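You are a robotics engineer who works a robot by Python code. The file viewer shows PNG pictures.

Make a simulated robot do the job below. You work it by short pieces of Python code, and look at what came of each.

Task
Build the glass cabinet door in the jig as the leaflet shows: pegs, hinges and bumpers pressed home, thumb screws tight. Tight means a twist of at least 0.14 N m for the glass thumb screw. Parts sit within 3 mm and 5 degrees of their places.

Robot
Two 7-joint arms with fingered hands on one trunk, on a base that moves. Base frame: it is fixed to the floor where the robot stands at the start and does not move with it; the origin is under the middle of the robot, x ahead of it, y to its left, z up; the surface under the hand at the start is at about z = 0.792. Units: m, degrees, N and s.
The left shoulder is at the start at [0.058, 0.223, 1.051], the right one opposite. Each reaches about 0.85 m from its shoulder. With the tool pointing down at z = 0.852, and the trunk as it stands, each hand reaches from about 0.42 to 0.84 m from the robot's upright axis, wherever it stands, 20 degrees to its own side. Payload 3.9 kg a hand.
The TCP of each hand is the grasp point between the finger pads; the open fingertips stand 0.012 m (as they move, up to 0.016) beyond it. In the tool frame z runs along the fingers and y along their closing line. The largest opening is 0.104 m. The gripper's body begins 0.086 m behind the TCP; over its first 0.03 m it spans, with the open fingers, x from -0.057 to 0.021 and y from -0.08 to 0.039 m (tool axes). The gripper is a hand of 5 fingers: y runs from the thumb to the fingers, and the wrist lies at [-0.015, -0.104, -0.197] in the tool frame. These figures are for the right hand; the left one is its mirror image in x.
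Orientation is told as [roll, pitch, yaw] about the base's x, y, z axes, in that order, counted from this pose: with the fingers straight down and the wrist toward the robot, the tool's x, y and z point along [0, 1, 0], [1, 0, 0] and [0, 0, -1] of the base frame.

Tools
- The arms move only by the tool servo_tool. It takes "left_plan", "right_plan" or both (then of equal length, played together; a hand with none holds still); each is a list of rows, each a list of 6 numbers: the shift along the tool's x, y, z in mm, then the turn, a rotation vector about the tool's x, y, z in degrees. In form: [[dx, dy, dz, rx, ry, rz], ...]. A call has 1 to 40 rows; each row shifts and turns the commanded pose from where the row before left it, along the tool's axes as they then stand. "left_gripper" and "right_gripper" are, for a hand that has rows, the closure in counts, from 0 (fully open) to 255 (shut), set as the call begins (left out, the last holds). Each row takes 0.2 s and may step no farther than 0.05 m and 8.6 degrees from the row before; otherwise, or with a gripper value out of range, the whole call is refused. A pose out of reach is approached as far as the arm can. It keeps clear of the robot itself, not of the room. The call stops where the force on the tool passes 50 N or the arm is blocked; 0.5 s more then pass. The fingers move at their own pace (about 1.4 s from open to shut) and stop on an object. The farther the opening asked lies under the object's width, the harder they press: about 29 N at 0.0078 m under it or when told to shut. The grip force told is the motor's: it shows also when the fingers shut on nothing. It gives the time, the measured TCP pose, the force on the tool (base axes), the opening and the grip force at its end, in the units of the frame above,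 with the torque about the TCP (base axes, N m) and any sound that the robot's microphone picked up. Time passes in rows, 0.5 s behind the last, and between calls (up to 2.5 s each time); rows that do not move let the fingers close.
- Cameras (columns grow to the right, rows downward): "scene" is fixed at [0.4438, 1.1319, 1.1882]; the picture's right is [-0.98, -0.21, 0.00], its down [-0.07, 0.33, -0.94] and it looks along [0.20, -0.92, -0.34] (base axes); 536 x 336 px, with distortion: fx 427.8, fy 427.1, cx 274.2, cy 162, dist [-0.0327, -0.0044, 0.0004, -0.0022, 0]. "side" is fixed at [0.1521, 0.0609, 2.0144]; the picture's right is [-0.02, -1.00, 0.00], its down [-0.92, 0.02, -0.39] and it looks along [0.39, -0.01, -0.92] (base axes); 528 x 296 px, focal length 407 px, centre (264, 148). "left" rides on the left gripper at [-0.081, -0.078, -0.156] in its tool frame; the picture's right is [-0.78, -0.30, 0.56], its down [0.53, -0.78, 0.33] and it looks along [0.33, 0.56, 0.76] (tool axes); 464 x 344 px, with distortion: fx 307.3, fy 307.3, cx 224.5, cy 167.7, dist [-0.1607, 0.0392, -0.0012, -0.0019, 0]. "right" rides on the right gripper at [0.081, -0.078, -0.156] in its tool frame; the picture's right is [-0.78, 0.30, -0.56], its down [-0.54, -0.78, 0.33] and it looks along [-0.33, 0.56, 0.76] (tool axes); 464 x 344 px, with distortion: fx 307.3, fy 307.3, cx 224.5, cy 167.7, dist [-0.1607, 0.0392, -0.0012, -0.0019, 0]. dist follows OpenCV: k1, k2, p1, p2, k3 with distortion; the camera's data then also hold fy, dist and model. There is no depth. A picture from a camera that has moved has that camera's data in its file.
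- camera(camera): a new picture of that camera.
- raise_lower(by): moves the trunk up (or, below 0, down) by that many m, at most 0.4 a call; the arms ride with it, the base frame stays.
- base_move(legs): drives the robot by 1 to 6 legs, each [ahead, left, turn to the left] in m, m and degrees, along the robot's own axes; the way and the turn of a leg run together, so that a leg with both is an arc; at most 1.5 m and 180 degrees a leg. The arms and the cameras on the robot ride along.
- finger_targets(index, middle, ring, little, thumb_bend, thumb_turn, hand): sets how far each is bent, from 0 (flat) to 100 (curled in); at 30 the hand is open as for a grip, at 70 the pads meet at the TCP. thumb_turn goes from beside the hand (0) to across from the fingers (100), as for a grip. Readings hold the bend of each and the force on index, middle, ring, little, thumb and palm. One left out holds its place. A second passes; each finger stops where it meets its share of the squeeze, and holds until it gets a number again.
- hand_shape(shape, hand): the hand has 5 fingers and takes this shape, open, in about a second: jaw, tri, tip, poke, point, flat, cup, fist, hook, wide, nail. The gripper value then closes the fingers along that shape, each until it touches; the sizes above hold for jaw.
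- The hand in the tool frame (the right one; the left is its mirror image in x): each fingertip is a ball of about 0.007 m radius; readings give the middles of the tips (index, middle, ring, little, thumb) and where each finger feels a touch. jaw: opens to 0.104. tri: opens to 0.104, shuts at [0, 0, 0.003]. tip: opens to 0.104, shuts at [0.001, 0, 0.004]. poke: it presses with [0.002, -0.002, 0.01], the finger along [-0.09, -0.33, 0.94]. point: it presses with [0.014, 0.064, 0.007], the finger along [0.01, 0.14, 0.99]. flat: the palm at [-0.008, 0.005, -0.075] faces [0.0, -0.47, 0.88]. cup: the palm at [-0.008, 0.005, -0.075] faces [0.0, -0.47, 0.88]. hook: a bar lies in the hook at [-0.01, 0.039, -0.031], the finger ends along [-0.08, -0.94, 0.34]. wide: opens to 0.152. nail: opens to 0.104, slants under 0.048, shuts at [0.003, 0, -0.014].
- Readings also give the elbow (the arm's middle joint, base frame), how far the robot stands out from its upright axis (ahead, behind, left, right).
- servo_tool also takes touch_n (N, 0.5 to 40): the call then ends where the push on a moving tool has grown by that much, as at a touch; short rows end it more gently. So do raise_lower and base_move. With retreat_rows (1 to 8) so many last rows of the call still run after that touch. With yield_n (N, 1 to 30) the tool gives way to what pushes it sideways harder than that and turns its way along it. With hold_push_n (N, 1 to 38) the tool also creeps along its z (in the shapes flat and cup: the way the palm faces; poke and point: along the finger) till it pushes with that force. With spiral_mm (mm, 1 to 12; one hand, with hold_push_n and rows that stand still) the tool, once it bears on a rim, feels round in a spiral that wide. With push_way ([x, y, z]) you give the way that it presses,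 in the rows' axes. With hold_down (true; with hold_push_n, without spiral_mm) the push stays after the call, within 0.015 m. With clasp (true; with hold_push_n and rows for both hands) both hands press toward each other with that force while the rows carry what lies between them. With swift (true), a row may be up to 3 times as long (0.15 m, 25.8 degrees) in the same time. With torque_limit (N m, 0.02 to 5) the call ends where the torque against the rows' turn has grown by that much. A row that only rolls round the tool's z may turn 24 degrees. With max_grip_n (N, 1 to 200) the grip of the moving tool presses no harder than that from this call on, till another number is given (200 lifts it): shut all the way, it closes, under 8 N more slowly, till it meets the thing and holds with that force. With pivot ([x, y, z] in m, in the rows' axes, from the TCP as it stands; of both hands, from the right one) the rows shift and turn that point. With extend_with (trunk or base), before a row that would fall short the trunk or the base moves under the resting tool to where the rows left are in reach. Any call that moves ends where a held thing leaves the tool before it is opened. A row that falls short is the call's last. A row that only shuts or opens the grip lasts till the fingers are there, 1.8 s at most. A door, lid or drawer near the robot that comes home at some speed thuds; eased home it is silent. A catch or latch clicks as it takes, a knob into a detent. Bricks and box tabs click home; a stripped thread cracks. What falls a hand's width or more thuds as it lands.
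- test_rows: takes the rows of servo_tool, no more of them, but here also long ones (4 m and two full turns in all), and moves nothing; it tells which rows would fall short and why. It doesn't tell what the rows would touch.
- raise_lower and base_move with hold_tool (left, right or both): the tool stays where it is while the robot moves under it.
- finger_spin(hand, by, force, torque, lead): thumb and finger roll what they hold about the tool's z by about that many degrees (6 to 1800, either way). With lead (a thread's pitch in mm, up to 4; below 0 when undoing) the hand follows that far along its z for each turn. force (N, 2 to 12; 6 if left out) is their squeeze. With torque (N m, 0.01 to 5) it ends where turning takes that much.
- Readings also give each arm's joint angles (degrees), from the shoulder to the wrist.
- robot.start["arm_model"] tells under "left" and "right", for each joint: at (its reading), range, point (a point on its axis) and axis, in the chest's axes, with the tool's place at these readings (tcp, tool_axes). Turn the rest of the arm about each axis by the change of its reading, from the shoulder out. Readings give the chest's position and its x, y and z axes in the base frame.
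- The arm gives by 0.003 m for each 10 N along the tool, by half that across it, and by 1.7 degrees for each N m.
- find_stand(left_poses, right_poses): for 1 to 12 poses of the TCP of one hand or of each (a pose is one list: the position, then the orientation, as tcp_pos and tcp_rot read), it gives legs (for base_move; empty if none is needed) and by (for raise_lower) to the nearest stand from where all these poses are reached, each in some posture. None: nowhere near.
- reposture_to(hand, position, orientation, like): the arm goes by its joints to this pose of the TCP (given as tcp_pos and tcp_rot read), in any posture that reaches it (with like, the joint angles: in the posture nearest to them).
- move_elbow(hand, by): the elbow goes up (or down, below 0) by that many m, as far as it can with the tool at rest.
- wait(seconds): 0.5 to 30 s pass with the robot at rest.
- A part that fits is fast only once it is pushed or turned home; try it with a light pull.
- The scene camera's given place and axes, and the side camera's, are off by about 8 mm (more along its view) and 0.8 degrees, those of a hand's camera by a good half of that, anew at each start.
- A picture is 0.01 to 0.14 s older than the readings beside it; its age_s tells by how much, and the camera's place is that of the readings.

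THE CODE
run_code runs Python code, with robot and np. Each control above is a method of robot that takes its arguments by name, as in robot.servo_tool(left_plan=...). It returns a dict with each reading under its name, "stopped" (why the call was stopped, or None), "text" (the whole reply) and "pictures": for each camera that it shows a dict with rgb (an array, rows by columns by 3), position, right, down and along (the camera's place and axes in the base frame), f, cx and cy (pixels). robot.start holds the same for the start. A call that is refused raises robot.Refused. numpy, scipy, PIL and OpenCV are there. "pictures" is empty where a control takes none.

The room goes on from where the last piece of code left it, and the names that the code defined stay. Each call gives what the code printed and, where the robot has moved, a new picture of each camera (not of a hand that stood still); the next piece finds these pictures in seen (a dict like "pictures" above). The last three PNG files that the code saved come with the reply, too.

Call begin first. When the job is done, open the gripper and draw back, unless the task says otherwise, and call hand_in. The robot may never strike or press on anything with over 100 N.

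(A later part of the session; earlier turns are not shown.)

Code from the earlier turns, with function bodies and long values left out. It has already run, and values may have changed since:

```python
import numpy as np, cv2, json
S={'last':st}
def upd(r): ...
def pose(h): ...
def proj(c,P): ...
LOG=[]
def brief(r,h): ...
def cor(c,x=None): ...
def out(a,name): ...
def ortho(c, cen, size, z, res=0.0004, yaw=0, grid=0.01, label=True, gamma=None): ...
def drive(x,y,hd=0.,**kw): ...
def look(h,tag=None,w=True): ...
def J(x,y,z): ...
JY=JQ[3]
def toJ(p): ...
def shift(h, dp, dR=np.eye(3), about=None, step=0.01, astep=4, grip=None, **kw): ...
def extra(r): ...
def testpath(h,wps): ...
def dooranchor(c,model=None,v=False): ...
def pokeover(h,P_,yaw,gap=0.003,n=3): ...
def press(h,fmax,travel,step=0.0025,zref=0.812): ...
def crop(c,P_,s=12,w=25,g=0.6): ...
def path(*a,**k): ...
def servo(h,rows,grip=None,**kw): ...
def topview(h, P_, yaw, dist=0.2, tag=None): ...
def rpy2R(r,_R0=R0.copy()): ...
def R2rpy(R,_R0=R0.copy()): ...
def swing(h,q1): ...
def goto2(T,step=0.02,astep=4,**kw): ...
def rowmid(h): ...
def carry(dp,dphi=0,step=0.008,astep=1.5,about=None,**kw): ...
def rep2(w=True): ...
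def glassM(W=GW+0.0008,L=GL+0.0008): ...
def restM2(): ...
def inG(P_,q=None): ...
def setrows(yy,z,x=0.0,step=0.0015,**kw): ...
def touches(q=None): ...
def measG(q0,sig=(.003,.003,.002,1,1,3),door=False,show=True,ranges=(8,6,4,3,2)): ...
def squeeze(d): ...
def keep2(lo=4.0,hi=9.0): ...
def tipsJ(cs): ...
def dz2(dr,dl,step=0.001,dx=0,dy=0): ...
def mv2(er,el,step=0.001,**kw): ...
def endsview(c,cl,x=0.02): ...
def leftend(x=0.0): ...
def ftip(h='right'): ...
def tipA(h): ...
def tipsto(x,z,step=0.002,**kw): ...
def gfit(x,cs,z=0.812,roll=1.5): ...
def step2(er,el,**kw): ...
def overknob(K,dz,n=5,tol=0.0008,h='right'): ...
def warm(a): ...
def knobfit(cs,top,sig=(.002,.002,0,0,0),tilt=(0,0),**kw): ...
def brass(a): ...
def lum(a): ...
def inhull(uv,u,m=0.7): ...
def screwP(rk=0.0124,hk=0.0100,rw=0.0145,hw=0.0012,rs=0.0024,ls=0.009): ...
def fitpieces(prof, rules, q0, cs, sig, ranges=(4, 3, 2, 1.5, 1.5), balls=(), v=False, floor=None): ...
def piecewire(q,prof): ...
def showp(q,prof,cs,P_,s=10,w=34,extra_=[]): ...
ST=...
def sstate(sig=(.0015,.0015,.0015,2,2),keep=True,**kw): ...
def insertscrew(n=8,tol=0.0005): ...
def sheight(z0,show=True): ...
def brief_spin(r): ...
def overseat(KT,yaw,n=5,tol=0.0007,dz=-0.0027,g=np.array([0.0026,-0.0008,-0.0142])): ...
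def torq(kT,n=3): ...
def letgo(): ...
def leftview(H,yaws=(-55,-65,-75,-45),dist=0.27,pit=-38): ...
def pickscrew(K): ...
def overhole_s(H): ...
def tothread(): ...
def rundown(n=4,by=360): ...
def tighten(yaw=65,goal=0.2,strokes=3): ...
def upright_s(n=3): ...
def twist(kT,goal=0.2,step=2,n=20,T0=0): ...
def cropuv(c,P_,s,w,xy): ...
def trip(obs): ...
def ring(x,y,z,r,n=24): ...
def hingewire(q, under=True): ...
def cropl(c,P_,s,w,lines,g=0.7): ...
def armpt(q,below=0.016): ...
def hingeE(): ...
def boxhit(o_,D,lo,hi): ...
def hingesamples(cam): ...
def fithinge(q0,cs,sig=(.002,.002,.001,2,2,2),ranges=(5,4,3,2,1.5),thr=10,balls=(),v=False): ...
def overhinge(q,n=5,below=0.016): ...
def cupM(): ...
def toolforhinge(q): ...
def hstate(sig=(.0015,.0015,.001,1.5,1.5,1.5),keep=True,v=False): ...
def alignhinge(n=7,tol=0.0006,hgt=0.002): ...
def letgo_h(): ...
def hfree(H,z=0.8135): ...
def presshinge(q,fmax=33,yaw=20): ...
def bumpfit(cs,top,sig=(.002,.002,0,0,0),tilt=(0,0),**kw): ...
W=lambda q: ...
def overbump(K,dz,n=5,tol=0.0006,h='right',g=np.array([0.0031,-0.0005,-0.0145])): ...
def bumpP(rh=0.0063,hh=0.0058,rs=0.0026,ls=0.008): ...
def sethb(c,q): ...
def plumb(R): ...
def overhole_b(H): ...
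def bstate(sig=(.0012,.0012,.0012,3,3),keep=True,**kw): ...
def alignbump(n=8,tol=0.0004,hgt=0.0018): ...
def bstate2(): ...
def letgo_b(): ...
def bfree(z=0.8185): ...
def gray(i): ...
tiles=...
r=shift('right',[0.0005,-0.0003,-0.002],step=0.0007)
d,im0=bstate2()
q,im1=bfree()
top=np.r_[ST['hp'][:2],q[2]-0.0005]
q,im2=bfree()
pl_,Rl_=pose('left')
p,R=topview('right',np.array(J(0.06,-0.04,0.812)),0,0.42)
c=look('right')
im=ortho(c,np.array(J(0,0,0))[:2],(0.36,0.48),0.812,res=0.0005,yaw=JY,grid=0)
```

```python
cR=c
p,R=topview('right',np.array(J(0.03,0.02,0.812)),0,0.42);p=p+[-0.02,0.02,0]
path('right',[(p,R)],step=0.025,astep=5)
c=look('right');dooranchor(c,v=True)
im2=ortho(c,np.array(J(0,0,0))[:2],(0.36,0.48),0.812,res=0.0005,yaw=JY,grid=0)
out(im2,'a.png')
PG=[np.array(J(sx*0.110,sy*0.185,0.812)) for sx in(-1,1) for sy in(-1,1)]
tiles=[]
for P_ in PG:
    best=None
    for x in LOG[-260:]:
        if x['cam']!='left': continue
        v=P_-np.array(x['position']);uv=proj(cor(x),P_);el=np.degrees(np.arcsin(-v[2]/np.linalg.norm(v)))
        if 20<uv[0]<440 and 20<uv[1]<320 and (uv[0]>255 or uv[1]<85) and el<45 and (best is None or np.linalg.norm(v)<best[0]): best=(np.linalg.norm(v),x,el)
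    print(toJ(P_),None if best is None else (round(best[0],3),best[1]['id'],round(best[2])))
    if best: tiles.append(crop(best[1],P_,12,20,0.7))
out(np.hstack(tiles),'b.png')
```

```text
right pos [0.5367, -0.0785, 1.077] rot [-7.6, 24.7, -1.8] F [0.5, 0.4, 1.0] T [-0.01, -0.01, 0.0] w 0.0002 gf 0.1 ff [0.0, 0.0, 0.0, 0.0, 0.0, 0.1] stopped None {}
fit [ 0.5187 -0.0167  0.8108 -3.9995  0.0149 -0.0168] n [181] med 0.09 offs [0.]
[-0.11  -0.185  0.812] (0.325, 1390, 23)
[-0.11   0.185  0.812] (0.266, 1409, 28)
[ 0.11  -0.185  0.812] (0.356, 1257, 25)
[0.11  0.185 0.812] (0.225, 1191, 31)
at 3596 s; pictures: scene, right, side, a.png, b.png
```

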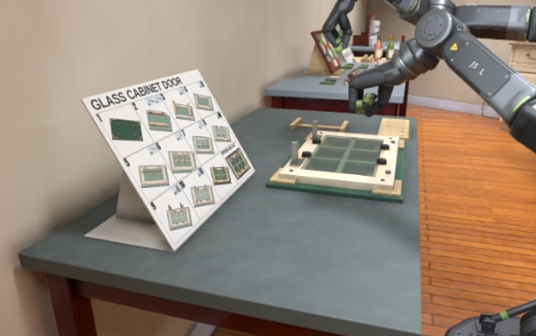

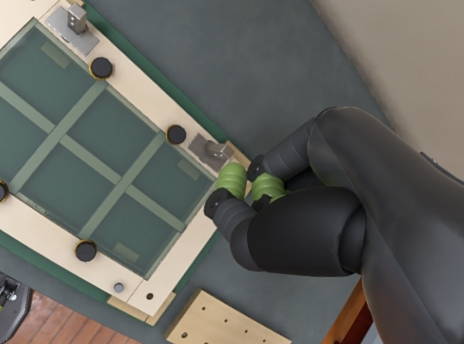

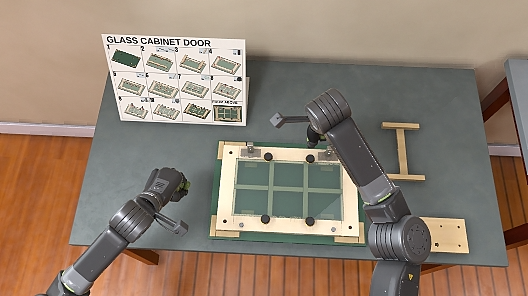

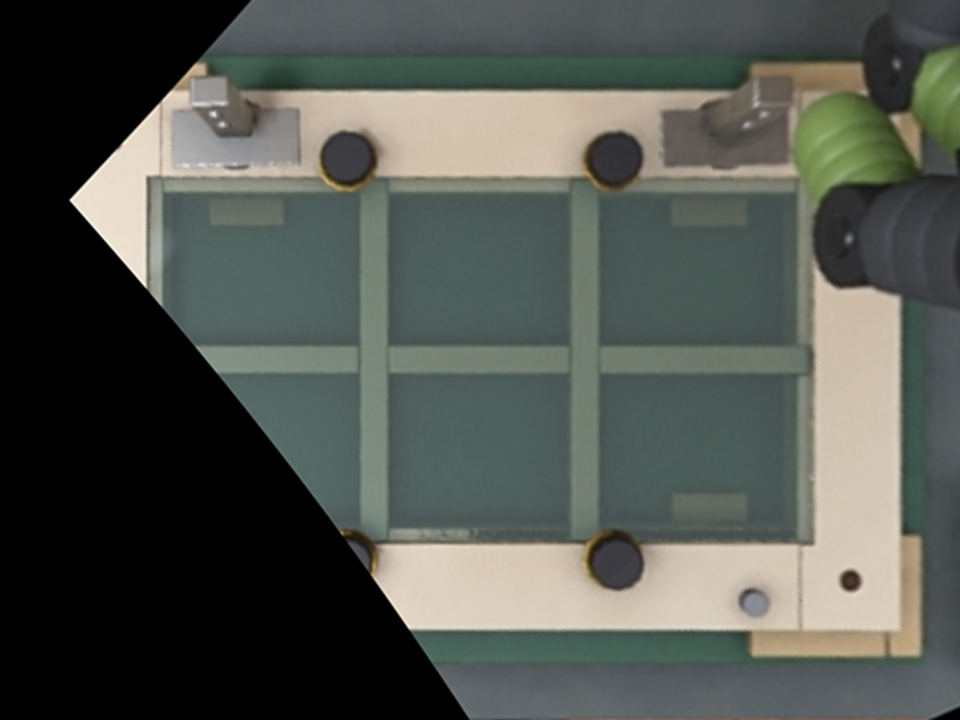

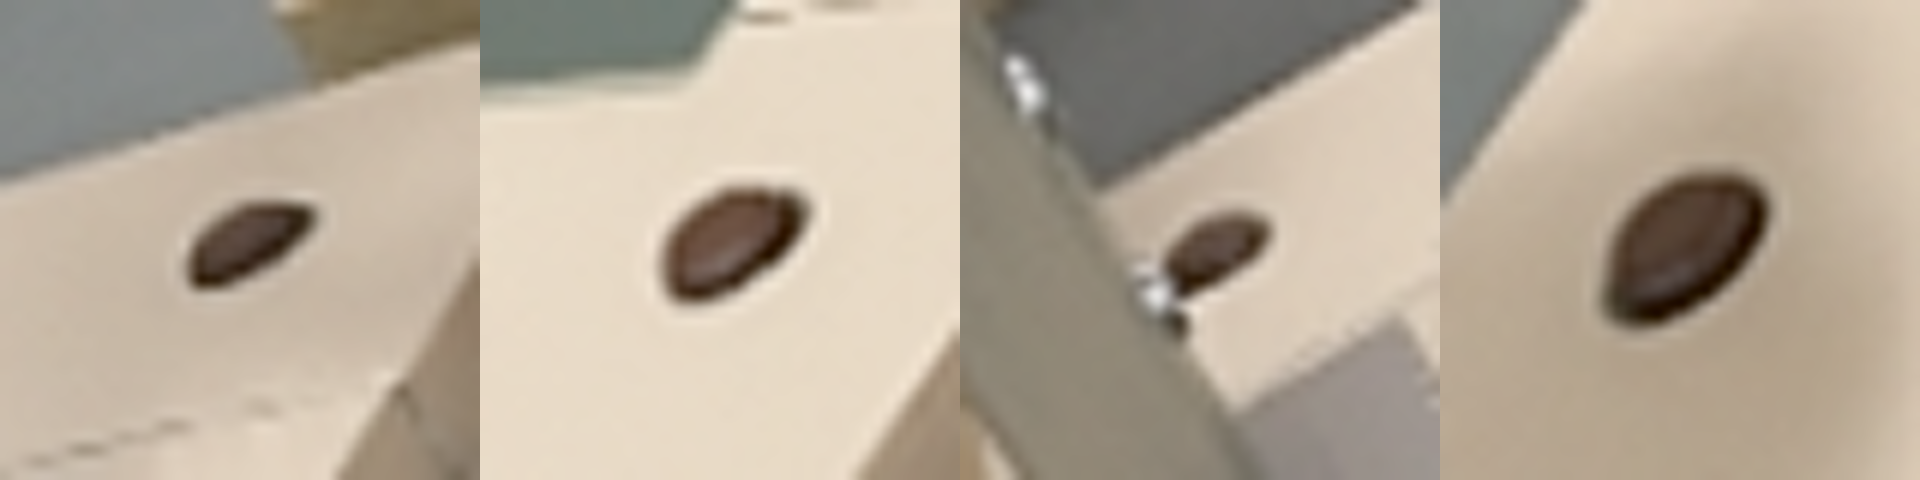

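```python
import linecache,re
ks=sorted([k for k in linecache.cache if re.fullmatch(r'code\d+',k)],key=lambda s:int(s[4:]))
print(len(ks))
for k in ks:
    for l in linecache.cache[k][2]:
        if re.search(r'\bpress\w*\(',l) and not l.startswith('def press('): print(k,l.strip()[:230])
```

```text
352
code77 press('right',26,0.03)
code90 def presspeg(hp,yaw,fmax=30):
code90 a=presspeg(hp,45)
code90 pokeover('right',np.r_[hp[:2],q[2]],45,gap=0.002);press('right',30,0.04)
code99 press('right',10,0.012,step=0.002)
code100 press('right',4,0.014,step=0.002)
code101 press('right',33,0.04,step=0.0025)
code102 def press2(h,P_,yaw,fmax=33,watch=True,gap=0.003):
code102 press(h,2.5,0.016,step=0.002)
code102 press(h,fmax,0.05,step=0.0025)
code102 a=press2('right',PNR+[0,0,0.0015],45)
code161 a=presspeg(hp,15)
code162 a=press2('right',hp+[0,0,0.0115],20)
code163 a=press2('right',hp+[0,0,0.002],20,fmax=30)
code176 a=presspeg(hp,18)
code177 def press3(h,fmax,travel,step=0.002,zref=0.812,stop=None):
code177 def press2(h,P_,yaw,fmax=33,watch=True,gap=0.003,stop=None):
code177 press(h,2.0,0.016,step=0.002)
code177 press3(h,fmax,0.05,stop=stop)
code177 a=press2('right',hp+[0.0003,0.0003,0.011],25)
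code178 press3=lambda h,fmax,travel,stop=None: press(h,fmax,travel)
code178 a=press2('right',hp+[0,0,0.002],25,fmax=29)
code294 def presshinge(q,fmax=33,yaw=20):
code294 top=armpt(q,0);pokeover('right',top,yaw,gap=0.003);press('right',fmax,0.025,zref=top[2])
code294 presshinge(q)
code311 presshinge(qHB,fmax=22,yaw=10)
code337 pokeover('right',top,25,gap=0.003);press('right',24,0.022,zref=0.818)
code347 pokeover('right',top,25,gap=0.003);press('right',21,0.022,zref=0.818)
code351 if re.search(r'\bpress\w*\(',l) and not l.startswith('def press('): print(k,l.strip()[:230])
at 3596 s; pictures: none, as the robot has not moved
```

```python
path('right',[(np.array([0.46,-0.2,1.02]),rpy2R([0,0,10]))],step=0.025,astep=5)
path('left',[(np.array([0.46,0.42,1.0]),rpy2R([0,0,-10]))],step=0.025,astep=5)
for h in('left','right'):
    upd(robot.hand_shape(shape='jaw',hand=h));servo(h,[[0]*6]*2,0)
drive(-0.27,0.09)
r=upd(robot.wait(seconds=2));brief(r,'left');brief(r,'right')
cd=robot.camera(camera='side')['pictures']['side'];cs=robot.camera(camera='scene')['pictures']['scene']
up=lambda a,s:cv2.resize(np.asarray(a),None,fx=s,fy=s,interpolation=cv2.INTER_CUBIC)
out(np.vstack([up(robot.start['pictures']['side']['rgb'],2.4),up(cd['rgb'],2.4)]),'a.png')
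out(up(np.asarray(cd['rgb'])[130:255,200:375],7),'b.png')
out(np.hstack([up(robot.start['pictures']['scene']['rgb'],1.7),up(cs['rgb'],1.7)]),'c.png')
```

```text
right pos [0.461, -0.203, 1.0215] rot [-0.4, 0.0, 10.2] F [-0.5, -0.6, 0.7] T [-0.01, 0.02, 0.02] w 0.0002 gf 0.1 ff [0.0, 0.0, 0.0, 0.0, 0.0, 0.0] stopped None {}
left pos [0.4611, 0.4225, 1.0031] rot [-0.1, 0.0, -10.1] F [0.1, -0.3, 0.3] T [-0.05, -0.01, 0.03] w 0.096 gf 0.1 ff [0.0, 0.0, 0.0, 0.0, 0.1, 0.0] stopped None {}
base [-0.2687  0.0923 -1.    ] None {}
left pos [0.238, 0.4183, 1.0026] rot [-0.1, 0.0, -10.2] F [0.3, 0.2, -0.4] T [0.0, 0.02, -0.03] w 0.0965 gf 0.0 ff [0.0, 0.0, 0.0, 0.0, 0.0, 0.1] stopped None {}
right pos [0.2365, -0.205, 1.0214] rot [-0.4, 0.0, 10.1] F [-0.4, -0.5, 0.6] T [0.0, 0.0, 0.0] w 0.0985 gf 0.1 ff [0.1, 0.0, 0.0, 0.0, 0.0, 0.0] stopped None {}
at 3610 s; pictures: scene, right, left, side, a.png, b.png, c.png
```

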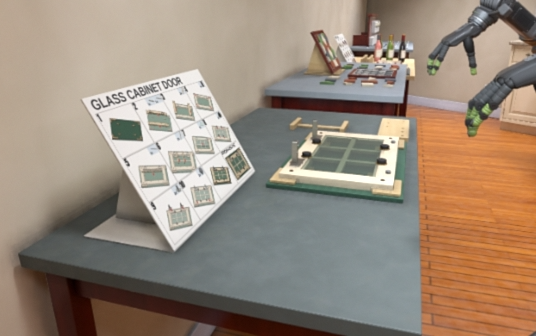

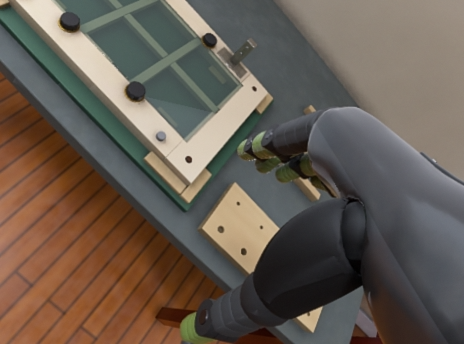

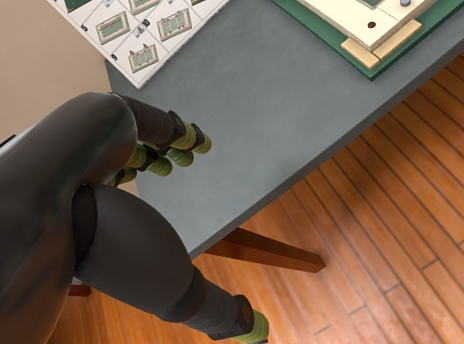

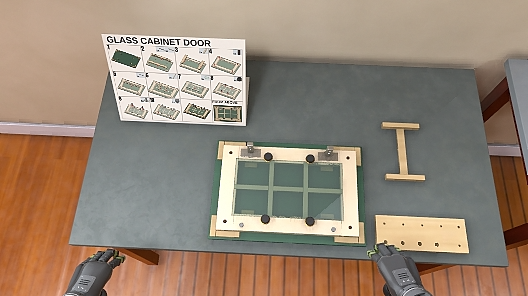

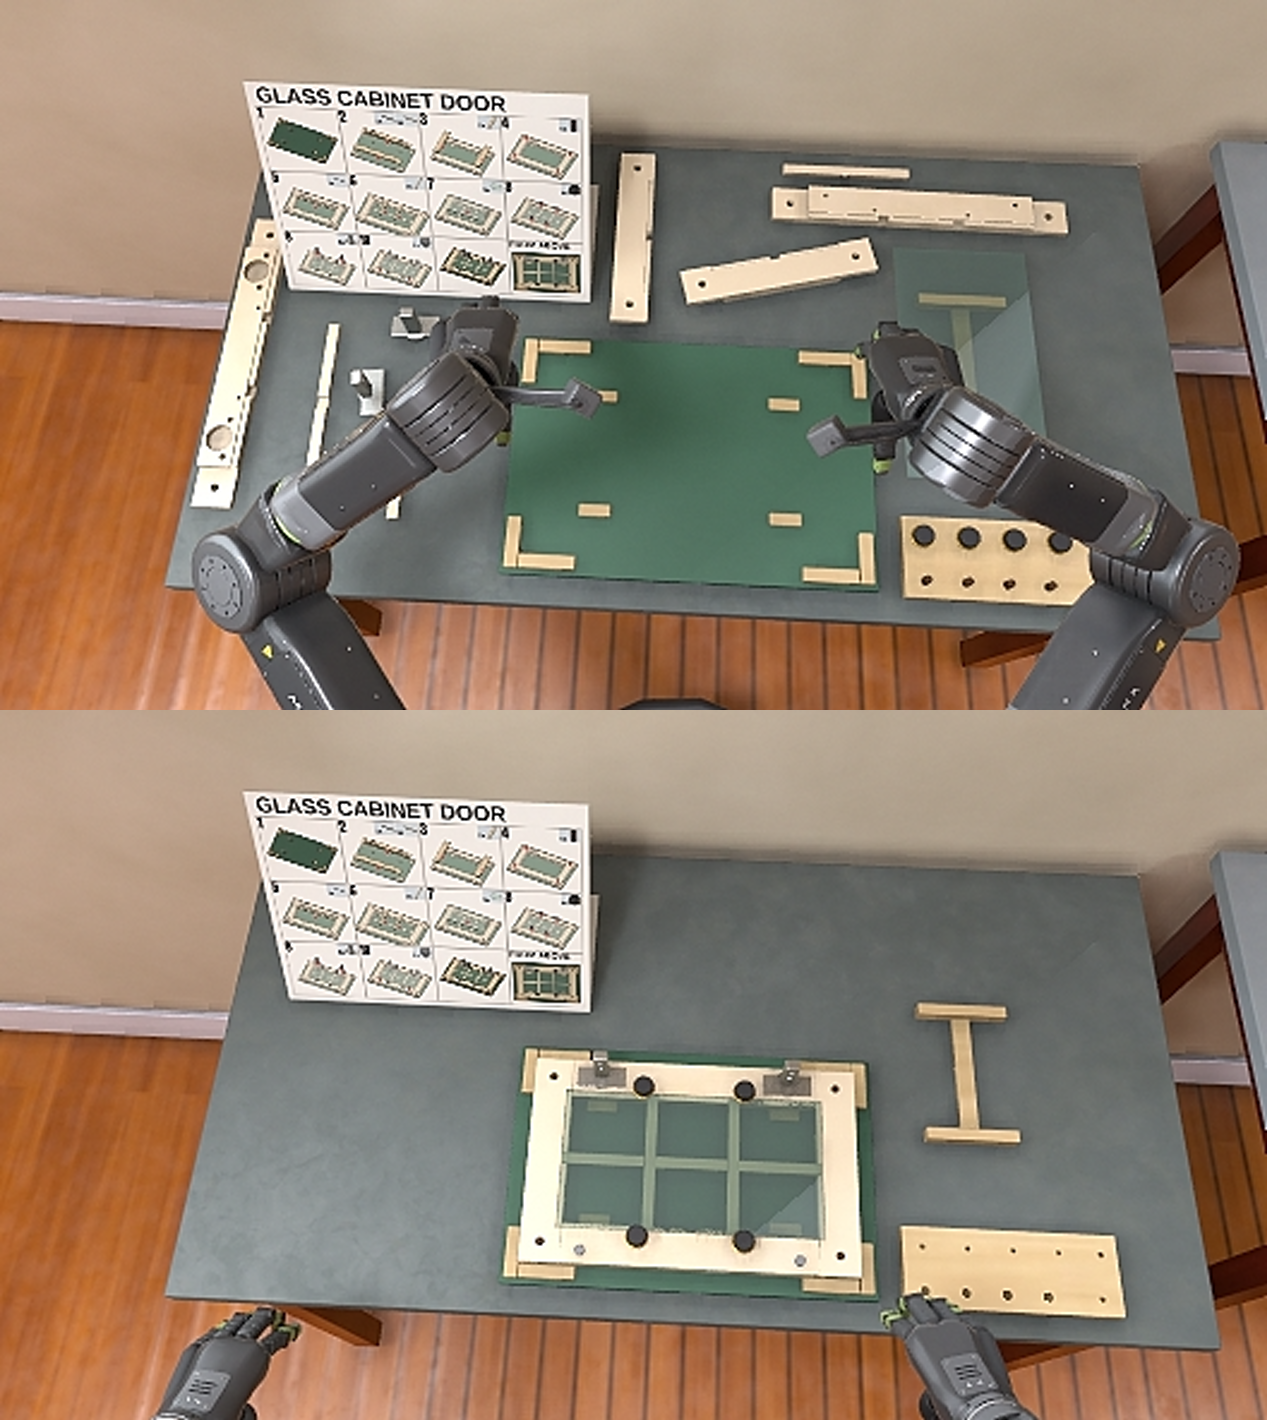

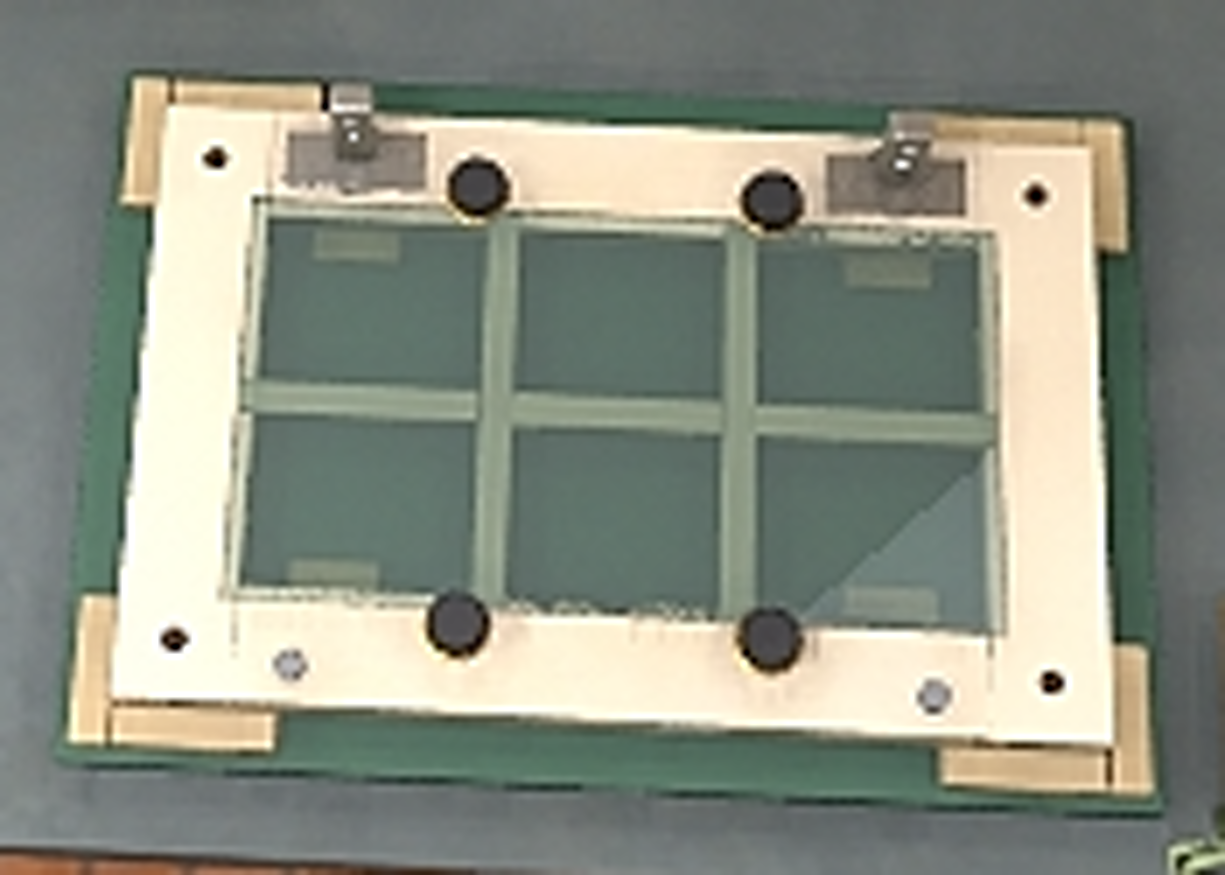

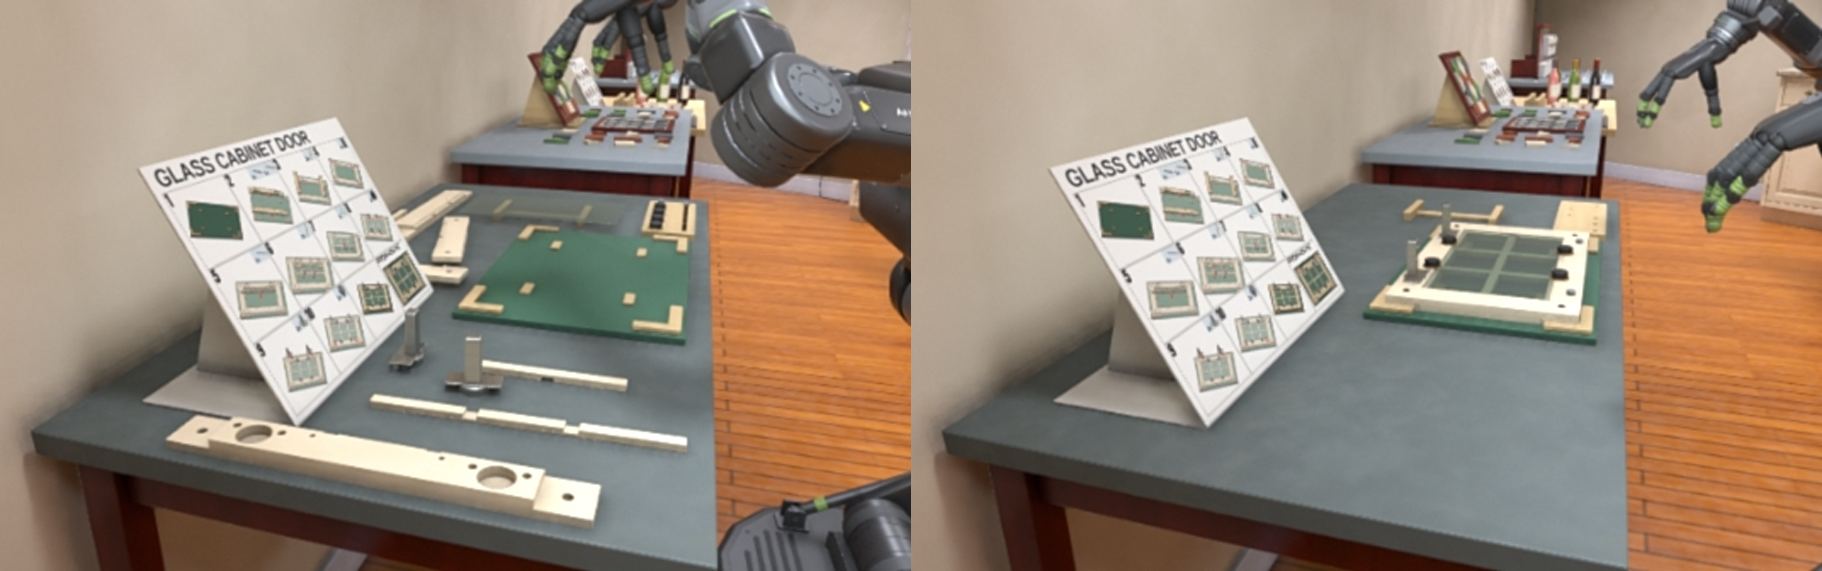

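Request:
hand_in()

```text
Handed in.
```

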